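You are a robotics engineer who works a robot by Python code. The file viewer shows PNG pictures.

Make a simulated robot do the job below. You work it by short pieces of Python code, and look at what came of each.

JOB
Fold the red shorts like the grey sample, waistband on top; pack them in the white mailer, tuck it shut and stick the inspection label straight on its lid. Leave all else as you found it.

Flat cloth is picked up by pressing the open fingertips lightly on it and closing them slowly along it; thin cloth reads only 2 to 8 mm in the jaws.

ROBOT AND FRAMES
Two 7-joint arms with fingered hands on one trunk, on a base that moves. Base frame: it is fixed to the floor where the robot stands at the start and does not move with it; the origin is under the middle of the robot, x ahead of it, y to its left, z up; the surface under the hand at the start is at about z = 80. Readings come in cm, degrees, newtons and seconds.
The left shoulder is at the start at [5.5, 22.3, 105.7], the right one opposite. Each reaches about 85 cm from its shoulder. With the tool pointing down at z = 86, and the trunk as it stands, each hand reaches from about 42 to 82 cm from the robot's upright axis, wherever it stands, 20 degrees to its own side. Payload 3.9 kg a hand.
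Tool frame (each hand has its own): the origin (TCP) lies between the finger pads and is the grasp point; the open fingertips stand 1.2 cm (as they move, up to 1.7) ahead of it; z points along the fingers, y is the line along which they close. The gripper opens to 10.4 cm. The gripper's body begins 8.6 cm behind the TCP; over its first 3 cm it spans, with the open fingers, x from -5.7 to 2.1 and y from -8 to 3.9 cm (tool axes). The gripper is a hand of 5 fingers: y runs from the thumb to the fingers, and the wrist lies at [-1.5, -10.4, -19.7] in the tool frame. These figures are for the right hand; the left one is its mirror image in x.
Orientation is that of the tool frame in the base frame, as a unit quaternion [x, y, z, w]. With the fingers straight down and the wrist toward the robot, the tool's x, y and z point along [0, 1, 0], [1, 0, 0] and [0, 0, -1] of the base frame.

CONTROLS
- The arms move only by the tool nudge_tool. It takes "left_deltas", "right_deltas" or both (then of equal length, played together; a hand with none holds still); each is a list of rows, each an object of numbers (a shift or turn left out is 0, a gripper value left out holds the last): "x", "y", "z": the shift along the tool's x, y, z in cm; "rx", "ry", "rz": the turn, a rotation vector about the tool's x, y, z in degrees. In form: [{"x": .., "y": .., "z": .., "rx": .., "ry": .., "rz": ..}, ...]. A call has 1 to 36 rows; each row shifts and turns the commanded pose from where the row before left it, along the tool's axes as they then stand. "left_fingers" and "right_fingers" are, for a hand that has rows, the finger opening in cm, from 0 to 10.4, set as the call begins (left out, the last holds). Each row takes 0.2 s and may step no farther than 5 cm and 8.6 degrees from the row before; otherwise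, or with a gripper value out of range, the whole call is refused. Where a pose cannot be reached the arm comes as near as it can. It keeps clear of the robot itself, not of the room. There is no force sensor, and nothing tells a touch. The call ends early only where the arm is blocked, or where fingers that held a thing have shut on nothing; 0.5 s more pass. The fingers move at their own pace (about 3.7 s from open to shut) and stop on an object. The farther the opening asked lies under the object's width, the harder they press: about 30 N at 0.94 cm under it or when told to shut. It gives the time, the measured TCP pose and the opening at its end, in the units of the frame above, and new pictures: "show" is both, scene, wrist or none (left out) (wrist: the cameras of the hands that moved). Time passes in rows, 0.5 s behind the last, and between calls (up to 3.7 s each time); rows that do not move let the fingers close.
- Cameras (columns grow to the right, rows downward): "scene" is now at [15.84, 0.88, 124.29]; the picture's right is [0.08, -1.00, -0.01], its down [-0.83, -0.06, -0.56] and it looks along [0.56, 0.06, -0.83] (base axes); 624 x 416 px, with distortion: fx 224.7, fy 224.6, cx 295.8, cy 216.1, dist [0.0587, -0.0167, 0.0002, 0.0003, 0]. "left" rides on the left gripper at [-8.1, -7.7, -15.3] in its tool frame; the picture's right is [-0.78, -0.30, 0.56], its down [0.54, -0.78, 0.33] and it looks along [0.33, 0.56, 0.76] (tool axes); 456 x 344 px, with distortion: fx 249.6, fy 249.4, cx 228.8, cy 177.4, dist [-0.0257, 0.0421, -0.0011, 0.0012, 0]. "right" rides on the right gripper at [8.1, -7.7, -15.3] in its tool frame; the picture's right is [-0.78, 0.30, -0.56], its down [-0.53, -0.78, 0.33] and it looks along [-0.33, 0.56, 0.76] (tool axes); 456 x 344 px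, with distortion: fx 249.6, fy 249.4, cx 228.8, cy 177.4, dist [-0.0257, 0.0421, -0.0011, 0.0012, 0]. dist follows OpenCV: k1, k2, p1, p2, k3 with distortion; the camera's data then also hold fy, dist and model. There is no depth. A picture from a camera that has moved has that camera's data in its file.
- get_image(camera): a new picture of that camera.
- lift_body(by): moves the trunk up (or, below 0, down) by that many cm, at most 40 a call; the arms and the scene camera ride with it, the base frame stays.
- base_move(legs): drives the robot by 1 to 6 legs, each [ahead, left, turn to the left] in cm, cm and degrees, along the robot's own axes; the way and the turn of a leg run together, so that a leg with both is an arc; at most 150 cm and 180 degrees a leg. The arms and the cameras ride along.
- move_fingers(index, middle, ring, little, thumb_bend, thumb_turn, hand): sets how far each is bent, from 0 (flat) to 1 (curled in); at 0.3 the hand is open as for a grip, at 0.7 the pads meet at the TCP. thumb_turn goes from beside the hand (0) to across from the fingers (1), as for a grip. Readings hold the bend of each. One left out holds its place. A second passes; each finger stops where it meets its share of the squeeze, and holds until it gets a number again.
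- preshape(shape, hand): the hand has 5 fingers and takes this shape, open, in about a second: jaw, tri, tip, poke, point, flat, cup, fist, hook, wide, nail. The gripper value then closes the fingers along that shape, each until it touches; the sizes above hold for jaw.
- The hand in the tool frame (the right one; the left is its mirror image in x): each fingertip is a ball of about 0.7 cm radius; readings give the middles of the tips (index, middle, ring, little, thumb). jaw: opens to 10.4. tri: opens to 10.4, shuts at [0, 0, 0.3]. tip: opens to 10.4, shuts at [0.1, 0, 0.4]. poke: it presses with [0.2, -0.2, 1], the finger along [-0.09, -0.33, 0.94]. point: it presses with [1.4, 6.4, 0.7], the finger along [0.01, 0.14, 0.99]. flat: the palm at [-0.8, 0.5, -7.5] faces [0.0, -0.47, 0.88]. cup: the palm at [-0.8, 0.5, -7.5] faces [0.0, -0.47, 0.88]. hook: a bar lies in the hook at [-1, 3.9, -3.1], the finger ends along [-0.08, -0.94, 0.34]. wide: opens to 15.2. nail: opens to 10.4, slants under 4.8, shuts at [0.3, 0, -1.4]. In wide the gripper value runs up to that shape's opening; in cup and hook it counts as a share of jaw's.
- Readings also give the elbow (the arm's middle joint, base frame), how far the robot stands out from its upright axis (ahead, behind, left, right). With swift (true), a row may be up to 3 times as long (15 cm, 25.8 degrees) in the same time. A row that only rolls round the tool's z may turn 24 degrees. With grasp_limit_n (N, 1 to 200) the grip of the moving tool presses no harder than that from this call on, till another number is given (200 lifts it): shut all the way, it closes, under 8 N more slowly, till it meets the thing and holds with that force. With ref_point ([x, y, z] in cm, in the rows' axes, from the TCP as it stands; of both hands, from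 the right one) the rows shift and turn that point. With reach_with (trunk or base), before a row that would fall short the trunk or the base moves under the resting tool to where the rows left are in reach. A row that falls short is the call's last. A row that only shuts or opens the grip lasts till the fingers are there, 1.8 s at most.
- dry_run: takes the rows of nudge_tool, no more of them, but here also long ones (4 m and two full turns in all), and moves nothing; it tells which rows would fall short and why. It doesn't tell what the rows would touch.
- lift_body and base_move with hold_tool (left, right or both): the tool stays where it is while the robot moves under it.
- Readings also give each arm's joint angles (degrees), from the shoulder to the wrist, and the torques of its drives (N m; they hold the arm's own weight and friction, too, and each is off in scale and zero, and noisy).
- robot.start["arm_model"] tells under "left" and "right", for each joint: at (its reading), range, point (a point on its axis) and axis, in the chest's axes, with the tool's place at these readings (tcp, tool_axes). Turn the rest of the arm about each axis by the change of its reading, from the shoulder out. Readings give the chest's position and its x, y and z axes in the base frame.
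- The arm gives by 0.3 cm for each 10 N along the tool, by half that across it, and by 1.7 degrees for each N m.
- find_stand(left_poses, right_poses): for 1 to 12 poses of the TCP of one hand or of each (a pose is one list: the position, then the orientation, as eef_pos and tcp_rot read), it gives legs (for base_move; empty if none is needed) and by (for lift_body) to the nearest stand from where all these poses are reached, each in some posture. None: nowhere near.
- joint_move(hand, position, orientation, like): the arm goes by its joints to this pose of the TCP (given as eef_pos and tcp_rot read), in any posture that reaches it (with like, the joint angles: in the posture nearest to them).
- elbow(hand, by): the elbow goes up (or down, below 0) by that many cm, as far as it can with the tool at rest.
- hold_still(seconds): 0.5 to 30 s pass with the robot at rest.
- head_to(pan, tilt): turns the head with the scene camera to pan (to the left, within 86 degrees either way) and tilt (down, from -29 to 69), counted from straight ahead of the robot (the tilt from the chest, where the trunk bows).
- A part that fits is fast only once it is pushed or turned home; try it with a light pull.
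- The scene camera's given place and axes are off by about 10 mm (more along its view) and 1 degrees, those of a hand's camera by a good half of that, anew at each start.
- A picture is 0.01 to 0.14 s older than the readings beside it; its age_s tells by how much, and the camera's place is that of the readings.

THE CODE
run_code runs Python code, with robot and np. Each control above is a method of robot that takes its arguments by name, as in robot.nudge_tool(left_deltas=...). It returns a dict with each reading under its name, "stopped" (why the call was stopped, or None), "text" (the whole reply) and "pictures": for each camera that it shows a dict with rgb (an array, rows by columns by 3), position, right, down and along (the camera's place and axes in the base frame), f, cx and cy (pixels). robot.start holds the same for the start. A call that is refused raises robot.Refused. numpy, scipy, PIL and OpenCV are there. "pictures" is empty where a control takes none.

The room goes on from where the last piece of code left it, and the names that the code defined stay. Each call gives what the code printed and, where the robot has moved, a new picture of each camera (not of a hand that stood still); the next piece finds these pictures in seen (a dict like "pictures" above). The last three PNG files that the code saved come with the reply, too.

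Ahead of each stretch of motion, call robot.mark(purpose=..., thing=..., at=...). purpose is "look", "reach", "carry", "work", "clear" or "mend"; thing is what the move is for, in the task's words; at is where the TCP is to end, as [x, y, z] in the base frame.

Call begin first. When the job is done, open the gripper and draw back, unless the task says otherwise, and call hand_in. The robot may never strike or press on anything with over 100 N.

Request:
begin()

```text
The code runs in /workdir/runs/start0.
time_s: 0.0
left_eef_pos: [43.88, 34.88, 103.1]
left_tcp_rot: [0.708, 0.706, 0.001, 0.001]
left_gripper_width: 10.36
left_shape: jaw
left_bend: [0.3, 0.3, 0.3, 0.3, 0.3, 0.97]
left_fingertips: [[-0.58, 5.75, 0.27], [1.03, 5.97, 0.44], [2.89, 5.97, 0.01], [4.29, 5.67, -1.91], [0.0, -5.97, 0.21]]
left_joint angles: [86.5, 73.9, -38.8, 119.0, 80.4, -98.1, 38.4]
left_joint torques: [6.58, 3.3, 6.16, -1.99, -0.38, 0.62, 0.19]
left_elbow: [15.9, 53.4, 104.9]
right_eef_pos: [53.32, -10.57, 104.52]
right_tcp_rot: [0.708, 0.706, -0.001, -0.001]
right_gripper_width: 10.36
right_shape: jaw
right_bend: [0.3, 0.3, 0.3, 0.3, 0.3, 0.97]
right_fingertips: [[0.61, 5.81, 0.28], [-1.06, 5.88, 0.4], [-2.82, 5.9, -0.01], [-4.32, 5.66, -1.92], [0.07, -5.84, 0.17]]
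right_joint angles: [113.8, 33.3, -74.3, 102.0, -107.5, 96.6, -114.8]
right_joint torques: [19.01, 1.49, 7.36, -2.11, -0.79, -0.38, 0.05]
right_elbow: [32.9, -38.69, 113.4]
trunk travel left (down, up): [-18.0, 21.1]
robot x, y, heading: [-0.17, 0.56, 0.2]
stands out: [61.0, 42.0, 61.0, 46.0]
chest position: [1.77, 0.12, 106.25]
chest axes: [[0.9871, -0.0001, -0.1601], [0.0, 1.0, -0.0011], [0.1601, 0.0011, 0.9871]]
head pan, tilt: [4.7, 46.7]
at 0 s; pictures: scene, right, left
```

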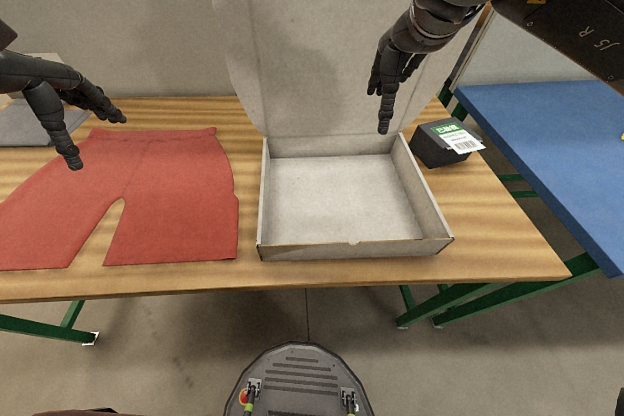

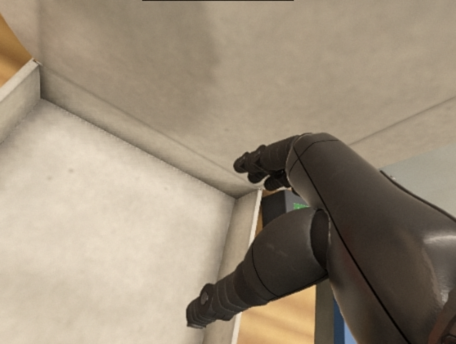

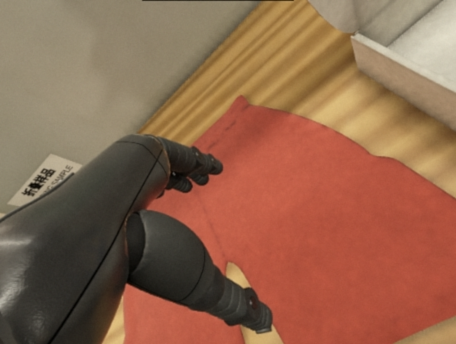

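```python
import json, cv2
from PIL import Image
print(robot.start.keys())
for k,v in robot.start.items():
    if k not in ('pictures','text'): print(k, v)
P=robot.start['pictures']
for c in P:
    print(c,{k:v for k,v in P[c].items() if k!='rgb'})
def up(img,name,s=2.5,box=None):
    if box: img=img[box[1]:box[3],box[0]:box[2]]
    Image.fromarray(cv2.resize(img,None,fx=s,fy=s,interpolation=cv2.INTER_CUBIC)).save(name)
up(P['scene']['rgb'],'s0.png')
print([m for m in dir(robot) if not m.startswith('_')])
```

```text
dict_keys(['stopped', 'text', 'time_s', 'left_eef_pos', 'left_tcp_rot', 'left_gripper_width', 'left_shape', 'left_bend', 'left_fingertips', 'left_joint angles', 'left_joint torques', 'left_elbow', 'right_eef_pos', 'right_tcp_rot', 'right_gripper_width', 'right_shape', 'right_bend', 'right_fingertips', 'right_joint angles', 'right_joint torques', 'right_elbow', 'trunk travel left (down, up)', 'robot x, y, heading', 'stands out', 'chest position', 'chest axes', 'head pan, tilt', 'pictures', 'arm_model'])
stopped None
time_s 0.0
left_eef_pos [43.88, 34.88, 103.1]
left_tcp_rot [0.708, 0.706, 0.001, 0.001]
left_gripper_width 10.36
left_shape jaw
left_bend [0.3, 0.3, 0.3, 0.3, 0.3, 0.97]
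left_fingertips [[-0.58, 5.75, 0.27], [1.03, 5.97, 0.44], [2.89, 5.97, 0.01], [4.29, 5.67, -1.91], [0.0, -5.97, 0.21]]
left_joint angles [86.5, 73.9, -38.8, 119.0, 80.4, -98.1, 38.4]
left_joint torques [6.58, 3.3, 6.16, -1.99, -0.38, 0.62, 0.19]
left_elbow [15.9, 53.4, 104.9]
right_eef_pos [53.32, -10.57, 104.52]
right_tcp_rot [0.708, 0.706, -0.001, -0.001]
right_gripper_width 10.36
right_shape jaw
right_bend [0.3, 0.3, 0.3, 0.3, 0.3, 0.97]
right_fingertips [[0.61, 5.81, 0.28], [-1.06, 5.88, 0.4], [-2.82, 5.9, -0.01], [-4.32, 5.66, -1.92], [0.07, -5.84, 0.17]]
right_joint angles [113.8, 33.3, -74.3, 102.0, -107.5, 96.6, -114.8]
right_joint torques [19.01, 1.49, 7.36, -2.11, -0.79, -0.38, 0.05]
right_elbow [32.9, -38.69, 113.4]
trunk travel left (down, up) [-18.0, 21.1]
robot x, y, heading [-0.17, 0.56, 0.2]
stands out [61.0, 42.0, 61.0, 46.0]
chest position [1.77, 0.12, 106.25]
chest axes [[0.9871, -0.0001, -0.1601], [0.0, 1.0, -0.0011], [0.1601, 0.0011, 0.9871]]
head pan, tilt [4.7, 46.7]
arm_model {'left': {'at': [86.46, 73.9, -38.78, 119.02, 80.44, -98.06, 38.45], 'range': [[-66.0, 170.0], [-23.0, 147.0], [-147.0, 147.0], [2.0, 144.0], [-164.0, 164.0], [-115.0, 115.0], [-172.0, 172.0]], 'point': [[3.82, 15.24, 0.06], [3.82, 22.19, 0.07], [6.54, 31.63, -0.09], [14.17, 53.32, 1.04], [19.47, 48.84, 8.08], [28.35, 36.12, 21.57], [32.34, 36.13, 17.78]], 'axis': [[0.0002, -1.0, -0.0011], [0.0602, -0.0011, 0.9982], [-0.2766, -0.9609, 0.0156], [0.7099, -0.2153, -0.6705], [-0.4321, 0.6186, -0.6562], [-0.4304, -0.7809, -0.4527], [-0.724, -0.0008, 0.6898]], 'slides': [False, False, False, False, False, False, False], 'tcp': [41.87, 34.65, 3.81], 'tool_axes': [[0.002, 1.0, 0.0033], [0.9866, -0.0025, 0.1631], [0.1631, 0.0029, -0.9866]]}, 'right': {'at': [113.8, 33.33, -74.28, 101.96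, -107.54, 96.59, -114.81], 'range': [[-66.0, 170.0], [-23.0, 147.0], [-147.0, 147.0], [2.0, 144.0], [-164.0, 164.0], [-115.0, 115.0], [-172.0, 172.0]], 'point': [[3.82, -15.47, 0.03], [3.83, -22.42, 0.02], [11.33, -27.82, 3.34], [29.6, -38.82, 12.01], [33.26, -30.85, 16.57], [37.52, -12.34, 24.44], [41.48, -12.33, 20.63]], 'axis': [[0.0002, -1.0, -0.0011], [0.405, 0.0011, -0.9143], [0.7641, -0.5496, 0.3378], [-0.5259, -0.2274, 0.8196], [0.2071, 0.9003, 0.3827], [-0.628, 0.4223, -0.6536], [0.7214, 0.001, -0.6925]], 'slides': [False, False, False, False, False, False, False], 'tcp': [50.97, -10.8, 6.63], 'tool_axes': [[0.0013, 1.0, 0.0028], [0.9872, -0.0017, 0.1593], [0.1593, 0.0026, -0.9872]]}}
scene {'position': array([ 15.84,   0.88, 124.29]), 'right': array([ 0.0812, -0.9966, -0.0121]), 'down': array([-0.8259, -0.0605, -0.5606]), 'along': array([ 0.5579,  0.0555, -0.828 ]), 'f': 224.7, 'cx': 295.8, 'cy': 216.1, 'fy': 224.6, 'dist': array([ 0.0587, -0.0167,  0.0002,  0.0003,  0.    ]), 'model': 'radial', 'age_s': 0.1}
right {'position': array([ 45.7 ,  -2.41, 119.78]), 'right': array([ 0.2957, -0.7773,  0.5553]), 'down': array([-0.7786, -0.5329, -0.3314]), 'along': array([ 0.5535, -0.3344, -0.7628]), 'f': 249.6, 'cx': 228.8, 'cy': 177.4, 'fy': 249.4, 'dist': array([-0.0257,  0.0421, -0.0011,  0.0012,  0.    ]), 'model': 'radial', 'age_s': 0.084}
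left {'position': array([ 36.1 ,  26.78, 118.27]), 'right': array([-0.2975, -0.7744, -0.5584]), 'down': array([-0.7746,  0.5376, -0.3329]), 'along': array([ 0.558 ,  0.3336, -0.7598]), 'f': 249.6, 'cx': 228.8, 'cy': 177.4, 'fy': 249.4, 'dist': array([-0.0257,  0.0421, -0.0011,  0.0012,  0.    ]), 'model': 'radial', 'age_s': 0.084}
['Refused', 'start']
at 0 s; pictures: s0.png
```

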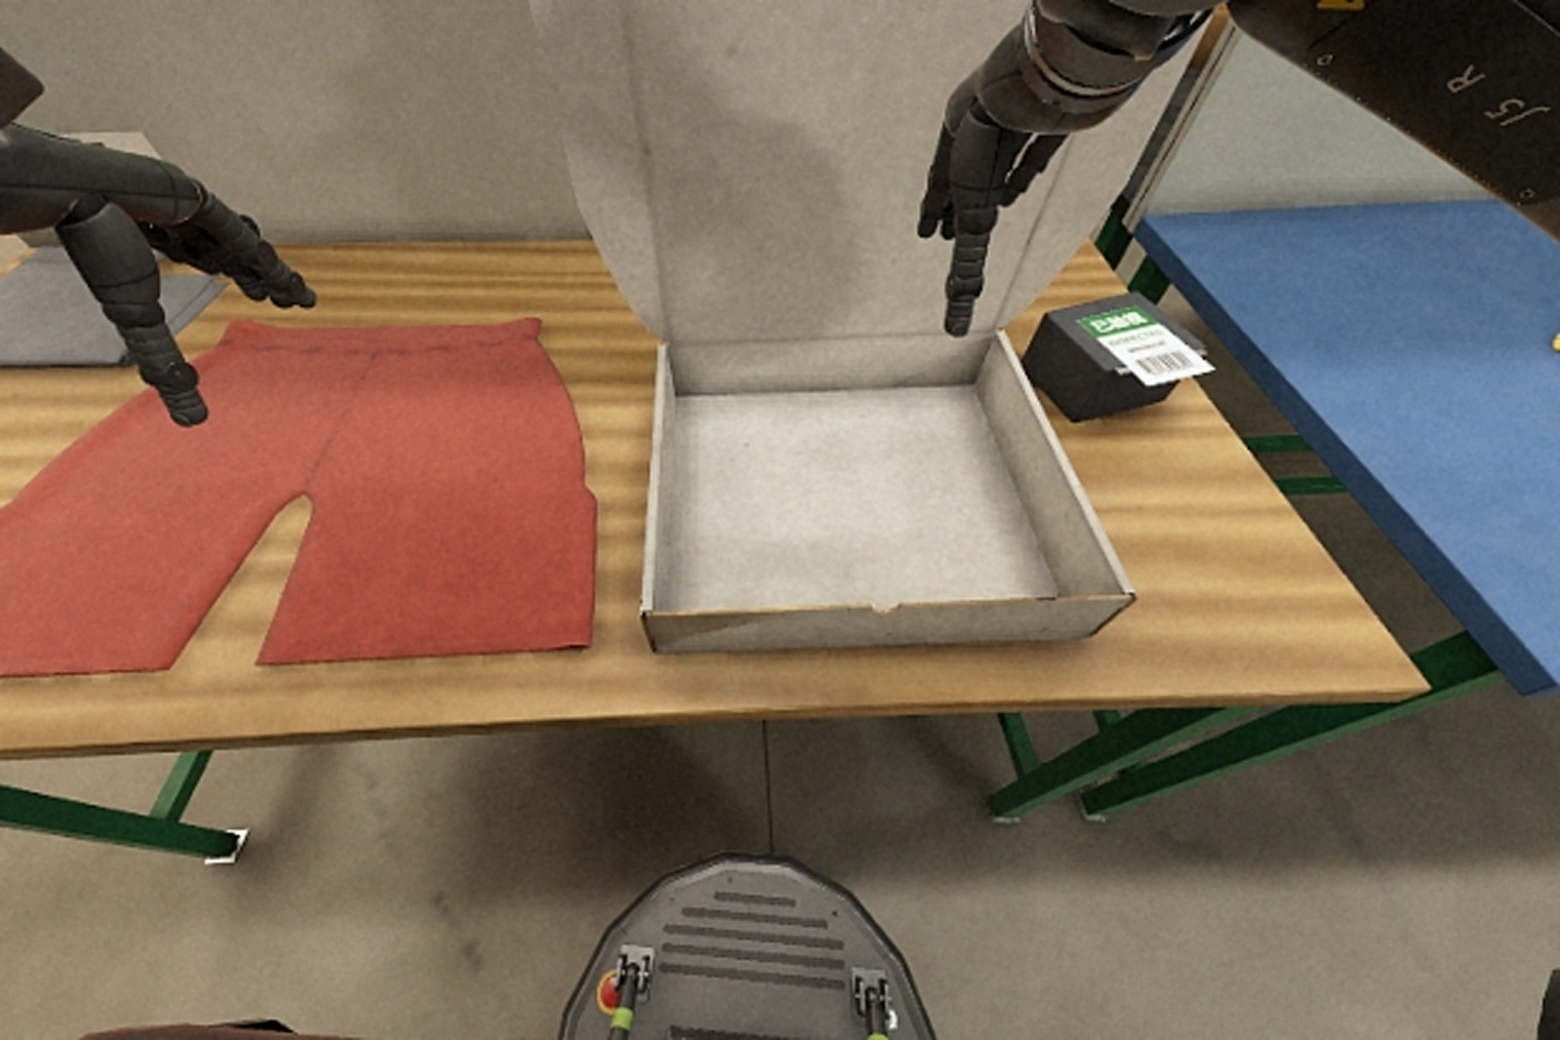

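```python
from scipy.spatial.transform import Rotation as R
def ray(p,u,v):
    K=np.array([[p['f'],0,p['cx']],[0,p.get('fy',p['f']),p['cy']],[0,0,1]])
    q=cv2.undistortPointsIter(np.array([[[u,v]]],float),K,np.array(p['dist'],float),None,None,(3,50,1e-9))[0,0]
    d=q[0]*np.array(p['right'])+q[1]*np.array(p['down'])+np.array(p['along'])
    return np.array(p['position'],float),d/np.linalg.norm(d)
def onz(p,u,v,z=80):
    o,d=ray(p,u,v); return o+d*(z-o[2])/d[2]
def proj(p,X):
    X=np.atleast_2d(np.array(X,float))-p['position']
    c=np.stack([X@p['right'],X@p['down'],X@p['along']],1)
    K=np.array([[p['f'],0,p['cx']],[0,p.get('fy',p['f']),p['cy']],[0,0,1]])
    return cv2.projectPoints(c,np.zeros(3),np.zeros(3),K,np.array(p['dist'],float))[0][:,0]
def tri(obs):
    A=np.zeros((3,3));b=np.zeros(3);rs=[]
    for p,u,v in obs:
        o,d=ray(p,u,v);M=np.eye(3)-np.outer(d,d);A+=M;b+=M@o;rs.append((o,M))
    X=np.linalg.solve(A,b)
    return X,[round(float(np.linalg.norm(M@(X-o))),2) for o,M in rs]
def topview(p,name,xr,yr,z=80,s=12,grid=5):
    xs=np.arange(xr[1],xr[0],-1/s); ys=np.arange(yr[1],yr[0],-1/s)
    Y,X=np.meshgrid(ys,xs)
    pts=np.stack([X.ravel(),Y.ravel(),np.full(X.size,float(z))],1)
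    Q=pts-p['position']; c=np.stack([Q@p['right'],Q@p['down'],Q@p['along']],1)
    a=c[:,0]/c[:,2];b=c[:,1]/c[:,2];r2=a*a+b*b;k=p['dist']
    f=1+k[0]*r2+k[1]*r2*r2
    u=p['f']*(a*f+2*k[2]*a*b+k[3]*(r2+2*a*a))+p['cx'];v=p.get('fy',p['f'])*(b*f+k[2]*(r2+2*b*b)+2*k[3]*a*b)+p['cy']
    bad=(c[:,2]<=0)|(r2>4.2);u[bad]=-10
    im=cv2.remap(p['rgb'],u.reshape(X.shape).astype('f'),v.reshape(X.shape).astype('f'),cv2.INTER_CUBIC)
    if grid:
        ov=im.copy()
        for x in np.arange(np.ceil(xr[0]/grid)*grid,xr[1],grid):
            r=int((xr[1]-x)*s);cv2.line(ov,(0,r),(im.shape[1],r),(0,255,255),1);cv2.putText(im,'%g'%x,(2,r-2),0,0.45,(0,0,255),1);cv2.putText(ov,'%g'%x,(2,r-2),0,0.45,(0,0,255),1)
        for y in np.arange(np.ceil(yr[0]/grid)*grid,yr[1],grid):
            r=int((yr[1]-y)*s);cv2.line(ov,(r,0),(r,im.shape[0]),(0,255,255),1);cv2.putText(im,'%g'%y,(r+2,12),0,0.45,(0,0,255),1);cv2.putText(ov,'%g'%y,(r+2,12),0,0.45,(0,0,255),1)
        im=cv2.addWeighted(im,0.7,ov,0.3,0)
    if name: Image.fromarray(im).save(name)
    return im
S0=P['scene'];L0=P['left'];R0=P['right']
robot.mark(purpose='look',thing='grey sample and red shorts',at=[43.9,34.9,103.1])
r=robot.head_to(pan=48,tilt=38)
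S1=r['pictures']['scene']
up(S1['rgb'],'s1.png')
topview(S1,'t1.png',(20,105),(0,110))
```

```text
at 2 s; pictures: scene, s1.png, t1.png
```

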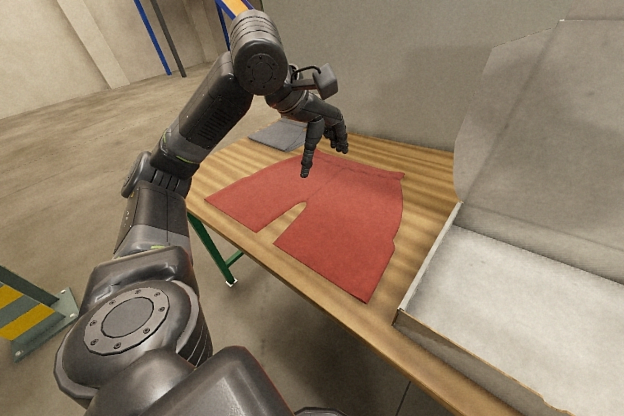

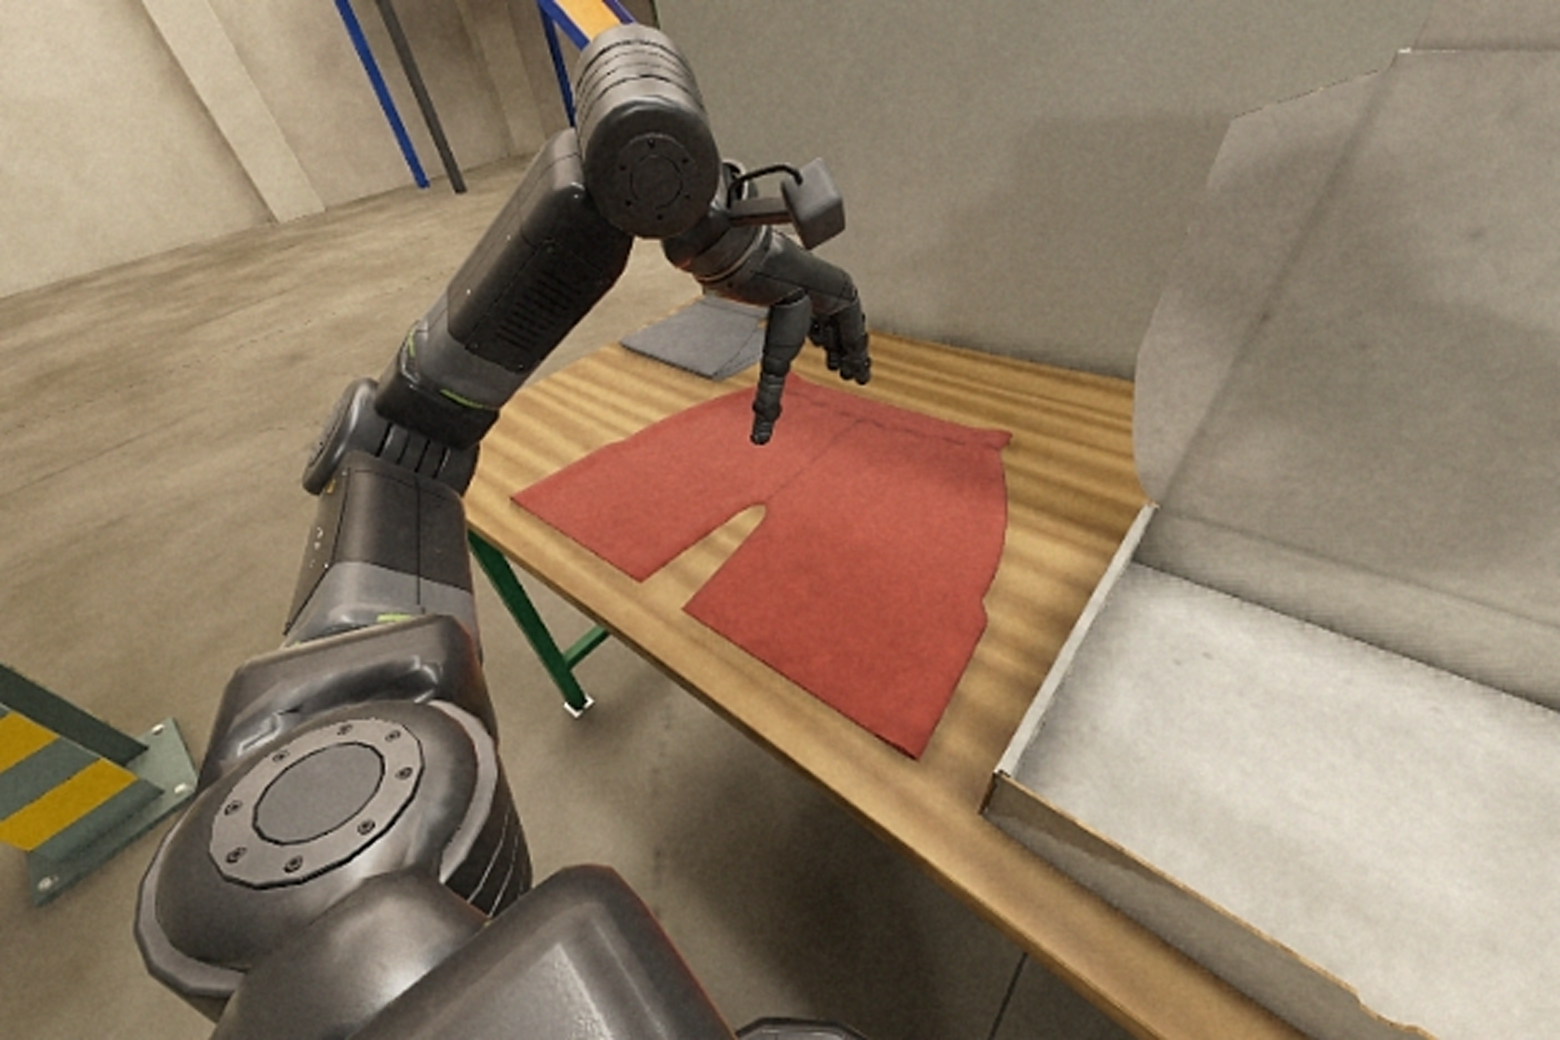

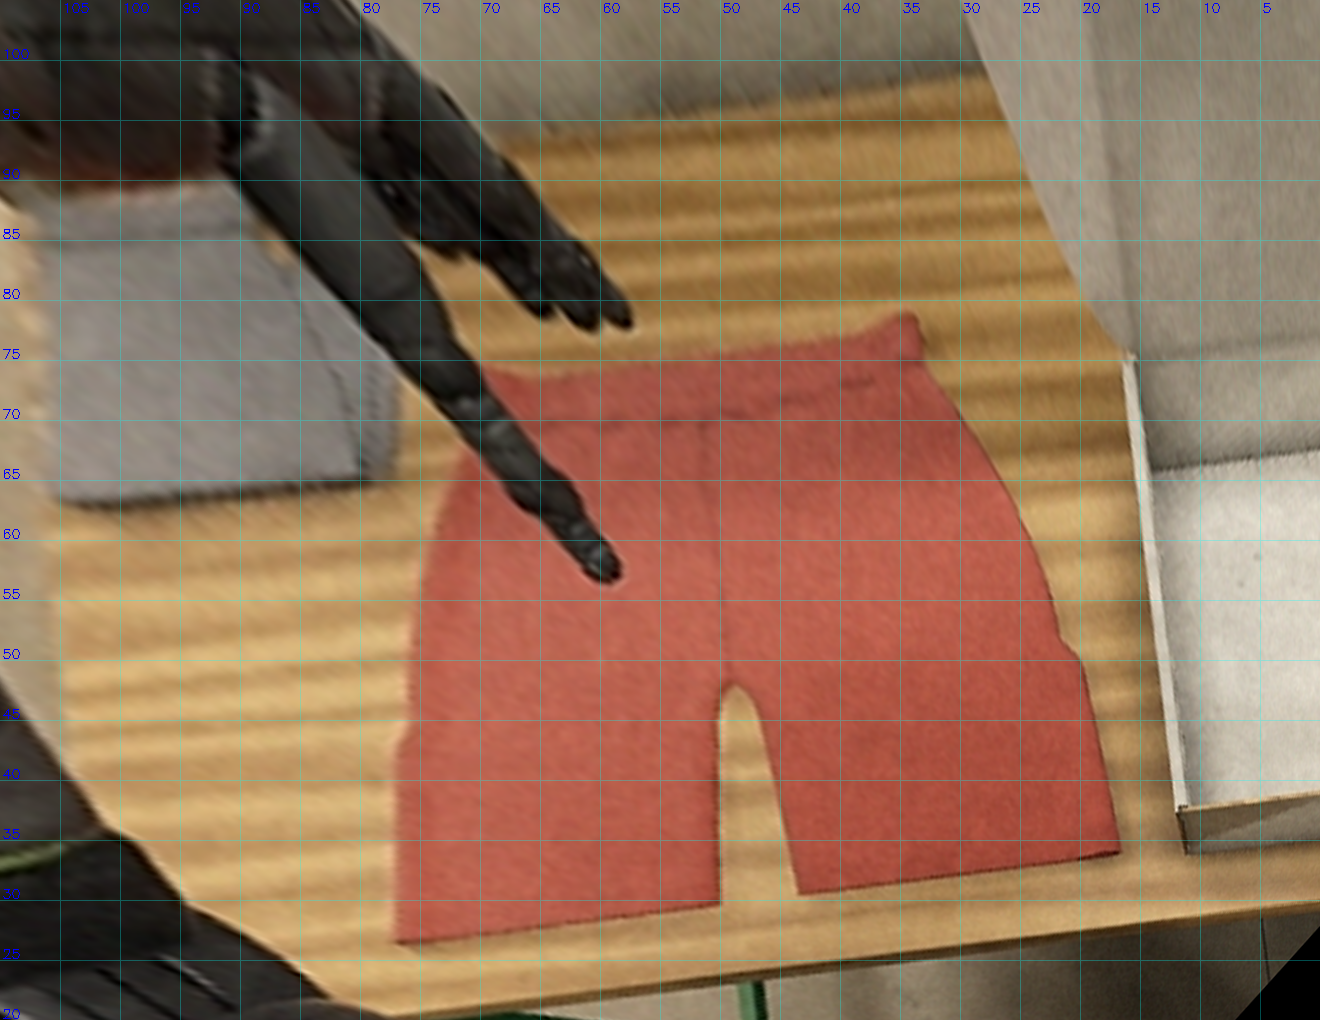

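```python
topview(S0,'t0.png',(20,110),(-60,90),s=9)
up(S1['rgb'],'s1z.png',s=8,box=(230,100,360,180))
up(L0['rgb'],'l0.png',s=3)
print({k:v for k,v in S1.items() if k!='rgb'})
```

```text
{'position': array([ 13.67,   7.44, 126.08]), 'right': array([ 0.7338, -0.669 , -0.1183]), 'down': array([-0.5333, -0.4594, -0.7103]), 'along': array([ 0.4209,  0.5843, -0.6939]), 'f': 224.7, 'cx': 295.8, 'cy': 216.1, 'fy': 224.6, 'dist': array([ 0.0587, -0.0167,  0.0002,  0.0003,  0.    ]), 'model': 'radial', 'age_s': 0.102}
at 2 s; pictures: t0.png, s1z.png, l0.png
```

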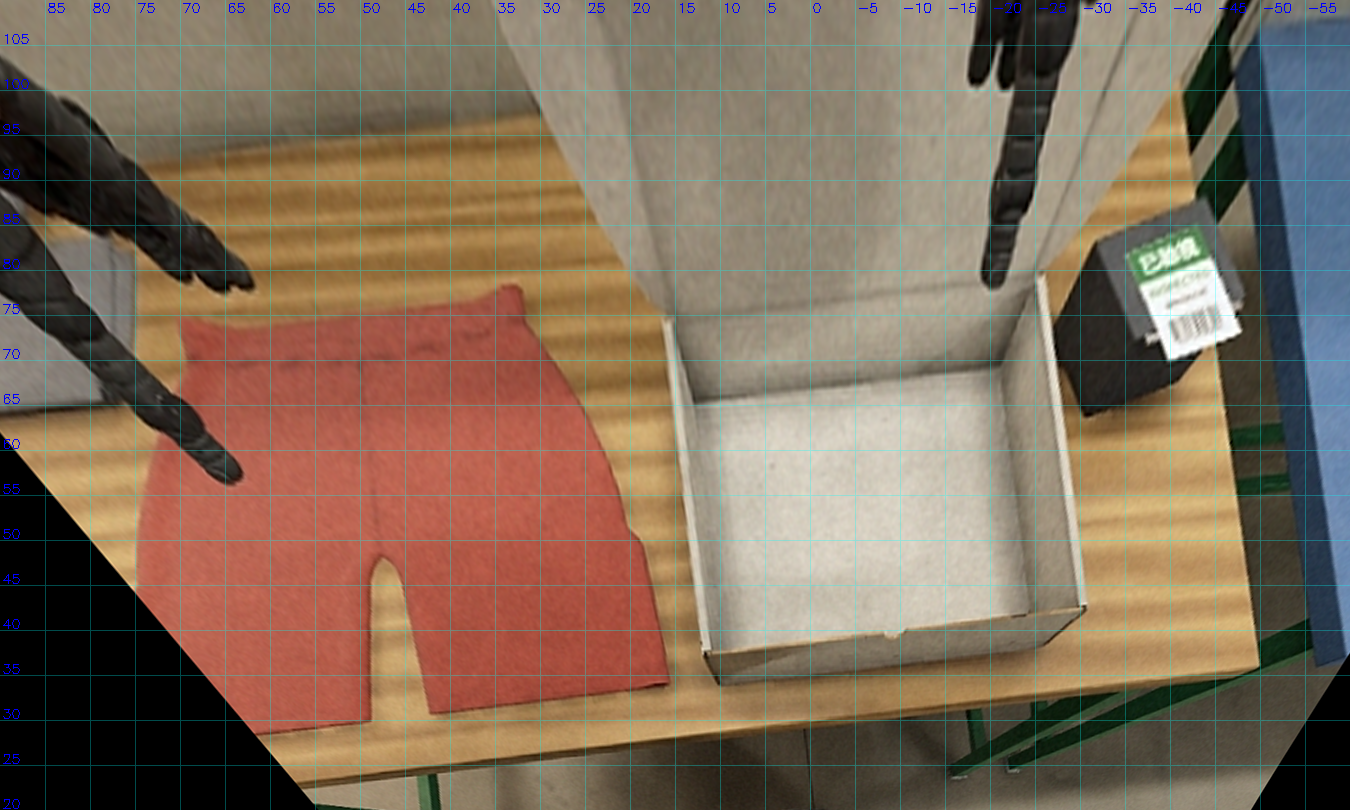

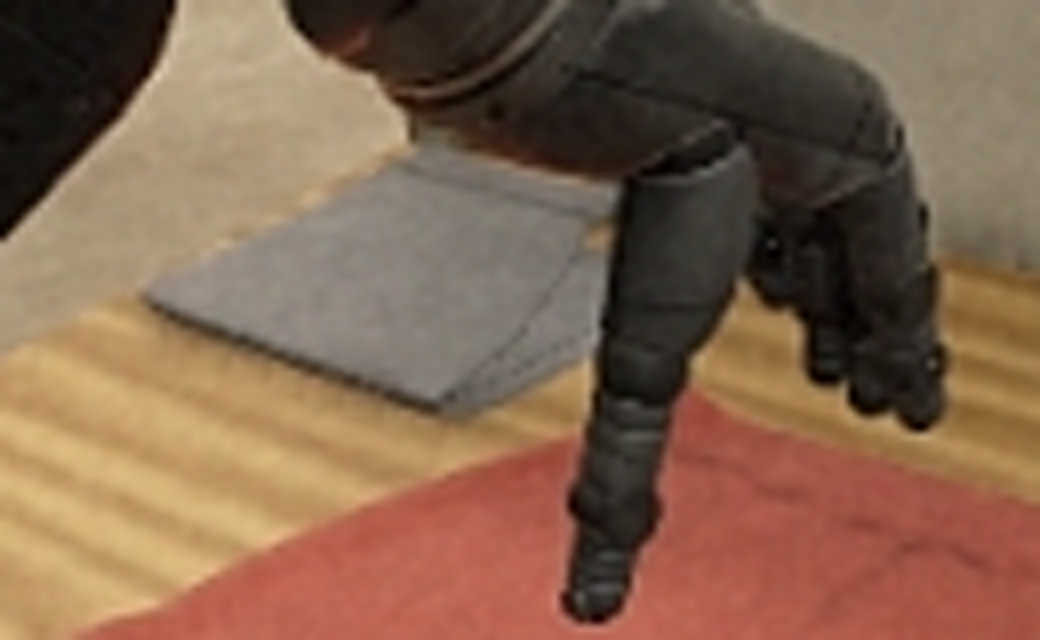

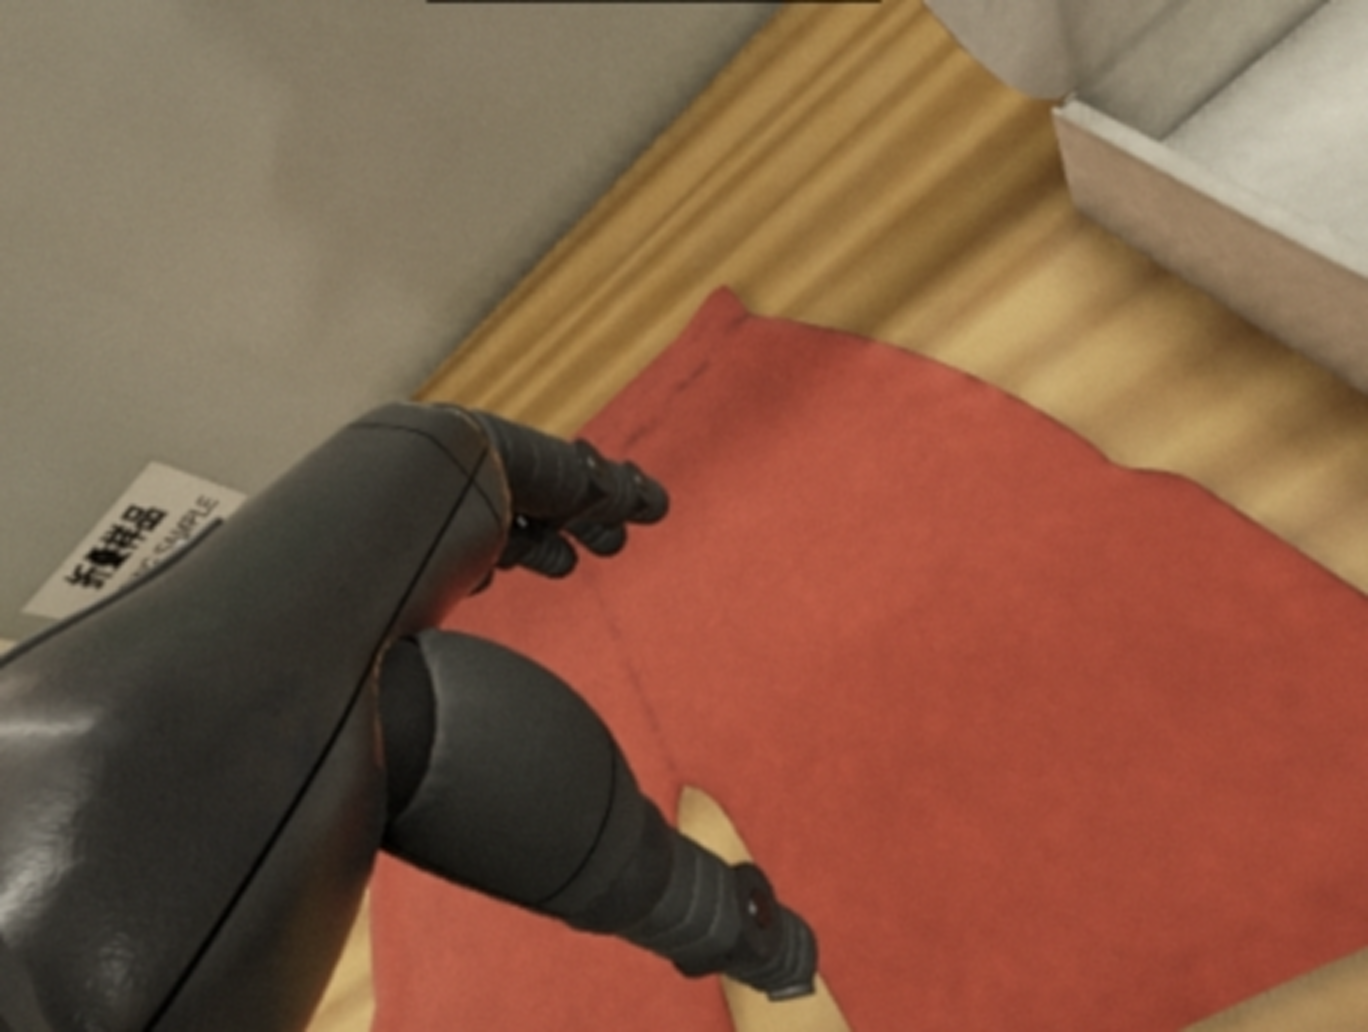

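```python
robot.mark(purpose='look',thing='lid of the white mailer',at=[53.3,-10.6,104.5])
r=robot.head_to(pan=0,tilt=20)
S2=r['pictures']['scene']
up(S2['rgb'],'s2.png')
print({k:v for k,v in S2.items() if k!='rgb'})
```

```text
{'position': array([ 18.3 ,   0.13, 128.64]), 'right': array([-8.0e-04, -1.0e+00,  1.3e-03]), 'down': array([-4.887e-01, -7.000e-04, -8.725e-01]), 'along': array([ 0.8725, -0.0013, -0.4887]), 'f': 224.7, 'cx': 295.8, 'cy': 216.1, 'fy': 224.6, 'dist': array([ 0.0587, -0.0167,  0.0002,  0.0003,  0.    ]), 'model': 'radial', 'age_s': 0.097}
at 3 s; pictures: scene, s2.png
```

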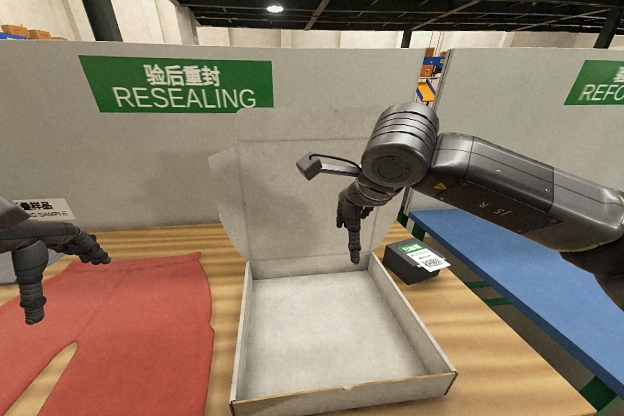

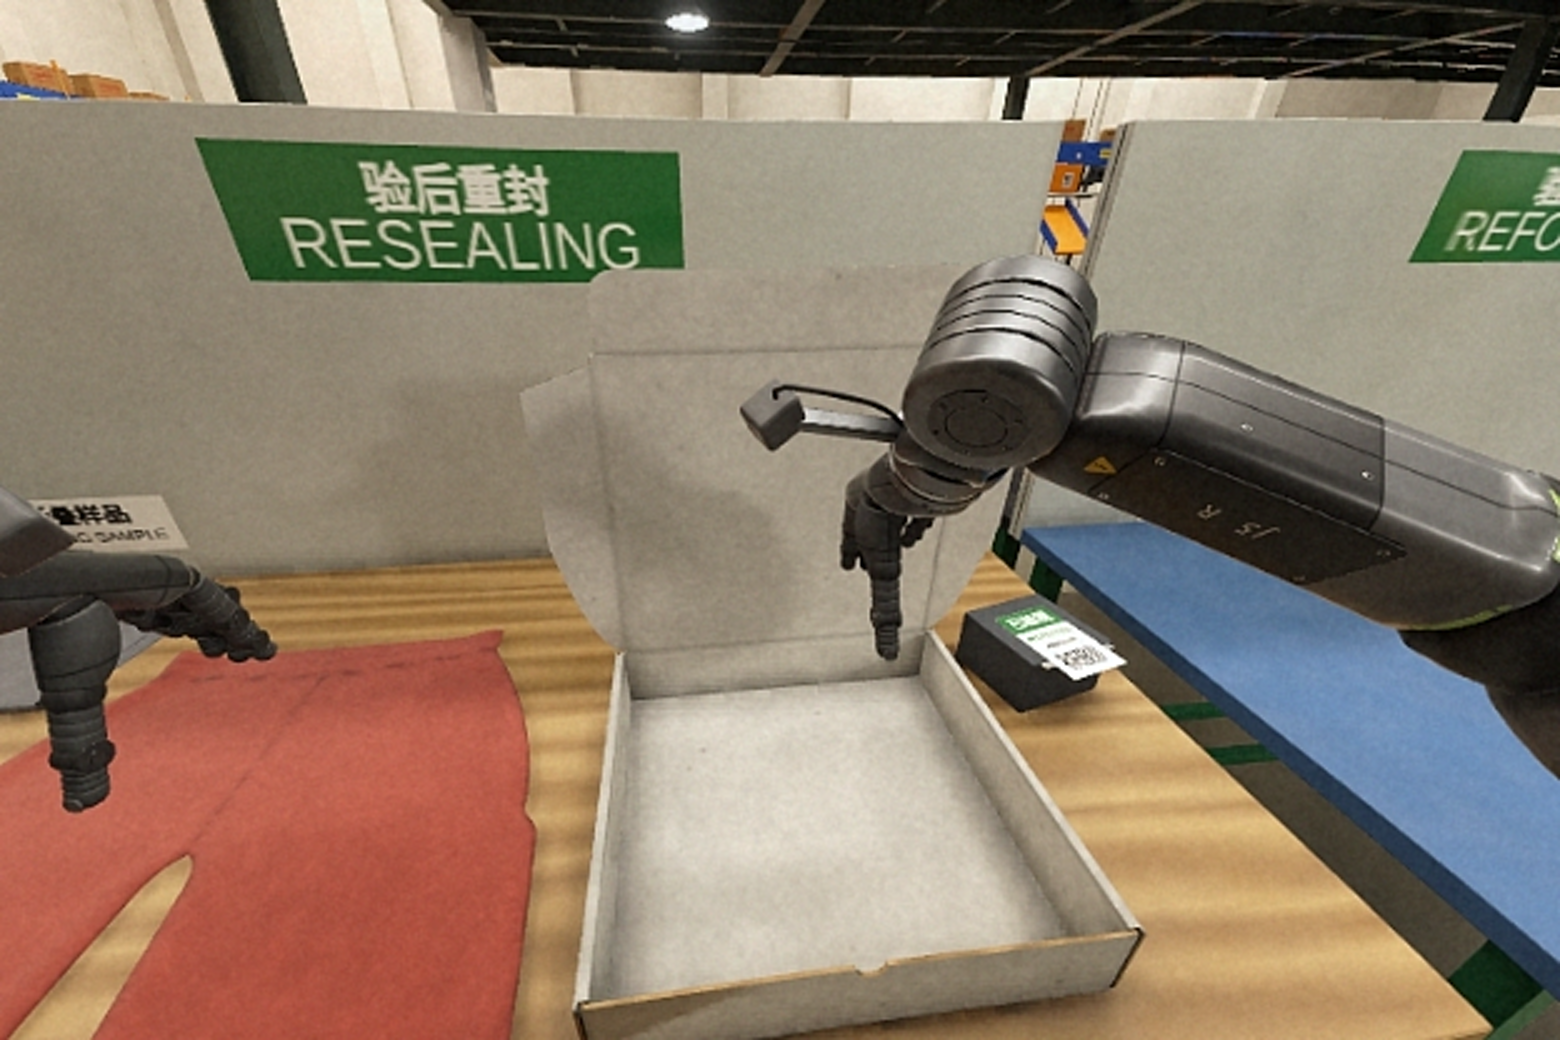

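```python
def zoom(p,box,s=6,name=None,pts=None,gam=None,ticks=10):
    img=p['rgb'][box[1]:box[3],box[0]:box[2]].astype(np.float32)
    if gam:
        lo,hi=np.percentile(img,[1,99.5]);img=np.clip((img-lo)/(hi-lo),0,1)**gam*255
    im=cv2.resize(img,None,fx=s,fy=s,interpolation=cv2.INTER_CUBIC).clip(0,255).astype(np.uint8).copy()
    for u in range(-(-box[0]//ticks)*ticks,box[2],ticks):
        x=int((u-box[0]+.5)*s);cv2.line(im,(x,0),(x,8),(0,0,255),1);cv2.putText(im,str(u),(x-10,20),0,0.35,(0,0,255),1)
    for v in range(-(-box[1]//ticks)*ticks,box[3],ticks):
        y=int((v-box[1]+.5)*s);cv2.line(im,(0,y),(8,y),(0,0,255),1);cv2.putText(im,str(v),(10,y+4),0,0.35,(0,0,255),1)
    if pts is not None:
        for u,v in proj(p,pts): cv2.circle(im,(int((u-box[0]+.5)*s),int((v-box[1]+.5)*s)),3,(0,255,0),-1)
    if name: Image.fromarray(im).save(name)
    return im
def c25(u,v): return ((u+.5)/2.5-.5,(v+.5)/2.5-.5)
def c3(u,v): return ((u+.5)/3-.5,(v+.5)/3-.5)
print('waist R',tri([(S0,*c25(541,318)),(S1,*c25(1012,433)),(S2,*c25(502,631)),(L0,*c3(724,286))]))
print('crotch',tri([(S0,*c25(303,493)),(S1,*c25(759,504)),(S2,*c25(187,854)),(L0,*c3(688,786))]))
print('hinge L',tri([(S0,*c25(663,344)),(S1,*c25(1152,505)),(S2,*c25(620,653)),(L0,*c3(1066,100)),(R0,38,62)]))
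print('hinge R',tri([(S0,*c25(1001,332)),(S2,*c25(930,632)),(R0,260,190)]))
print('floor back L',tri([(S0,*c25(677,396)),(S1,*c25(1133,562)),(S2,*c25(632,699)),(R0,42,98)]))
print('floor back R',tri([(S0,*c25(976,385)),(S2,*c25(918,675)),(R0,236,198)]))
print('front L top',tri([(S0,*c25(643,612)),(S1,*c25(997,773)),(S2,*c25(577,1008))]))
print('front R top',tri([(S0,*c25(1135,596)),(S2,*c25(1142,930))]))
print('lid top L',tri([(S1,*c25(1402,51)),(S2,*c25(592,354))]))
print('flap L tip',tri([(S1,*c25(1232,120)),(S2,*c25(520,391))]))
for z in (80,80.5): 
    print(z,onz(L0,*c3(688,786),z),onz(S0,*c25(303,493),z),onz(S1,*c25(759,504),z),onz(S2,*c25(187,854),z))
zoom(S2,(190,90,400,290),6,'a.png',gam=1.3)
zoom(S1,(420,0,624,260),5,'b.png',gam=1.3)
zoom(S0,(240,110,500,280),6,'c.png',gam=1.0)
```

```text
waist R (array([82.46601049, 34.21478614, 77.88147137]), [0.66, 0.97, 0.31, 1.01])
crotch (array([50.46764484, 51.27882886, 76.96999278]), [0.33, 0.97, 0.99, 0.39])
hinge L (array([67.46702471, 13.86492931, 86.2800122 ]), [0.83, 1.07, 0.39, 0.92, 0.41])
hinge R (array([ 71.05200037, -22.68373588,  86.51142619]), [0.92, 0.45, 1.01])
floor back L (array([68.6322671 , 13.73325151, 77.54195549]), [0.5, 0.48, 0.84, 0.3])
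floor back R (array([ 71.86414997, -22.69386605,  78.76564298]), [0.89, 0.63, 0.85])
front L top (array([38.59406653, 12.09355976, 77.95208225]), [0.16, 0.12, 0.14])
front R top (array([ 47.39286451, -36.52031733,  71.77362059]), [0.01, 0.01])
lid top L (array([ 81.61524416,  16.12176427, 116.43242812]), [0.12, 0.12])
flap L tip (array([ 80.41890751,  24.11296653, 112.64793175]), [0.06, 0.06])
80 [49.03826563 49.37114847 80.        ] [48.25803403 47.64665122 80.        ] [47.67957966 49.3572719  80.        ] [49.51371085 48.04377659 80.        ]
80.5 [48.86922636 49.07599367 80.5       ] [47.89205939 47.11869174 80.5       ] [47.3105521  48.90244039 80.5       ] [49.19284622 47.55124188 80.5       ]
at 3 s; pictures: a.png, b.png, c.png
```

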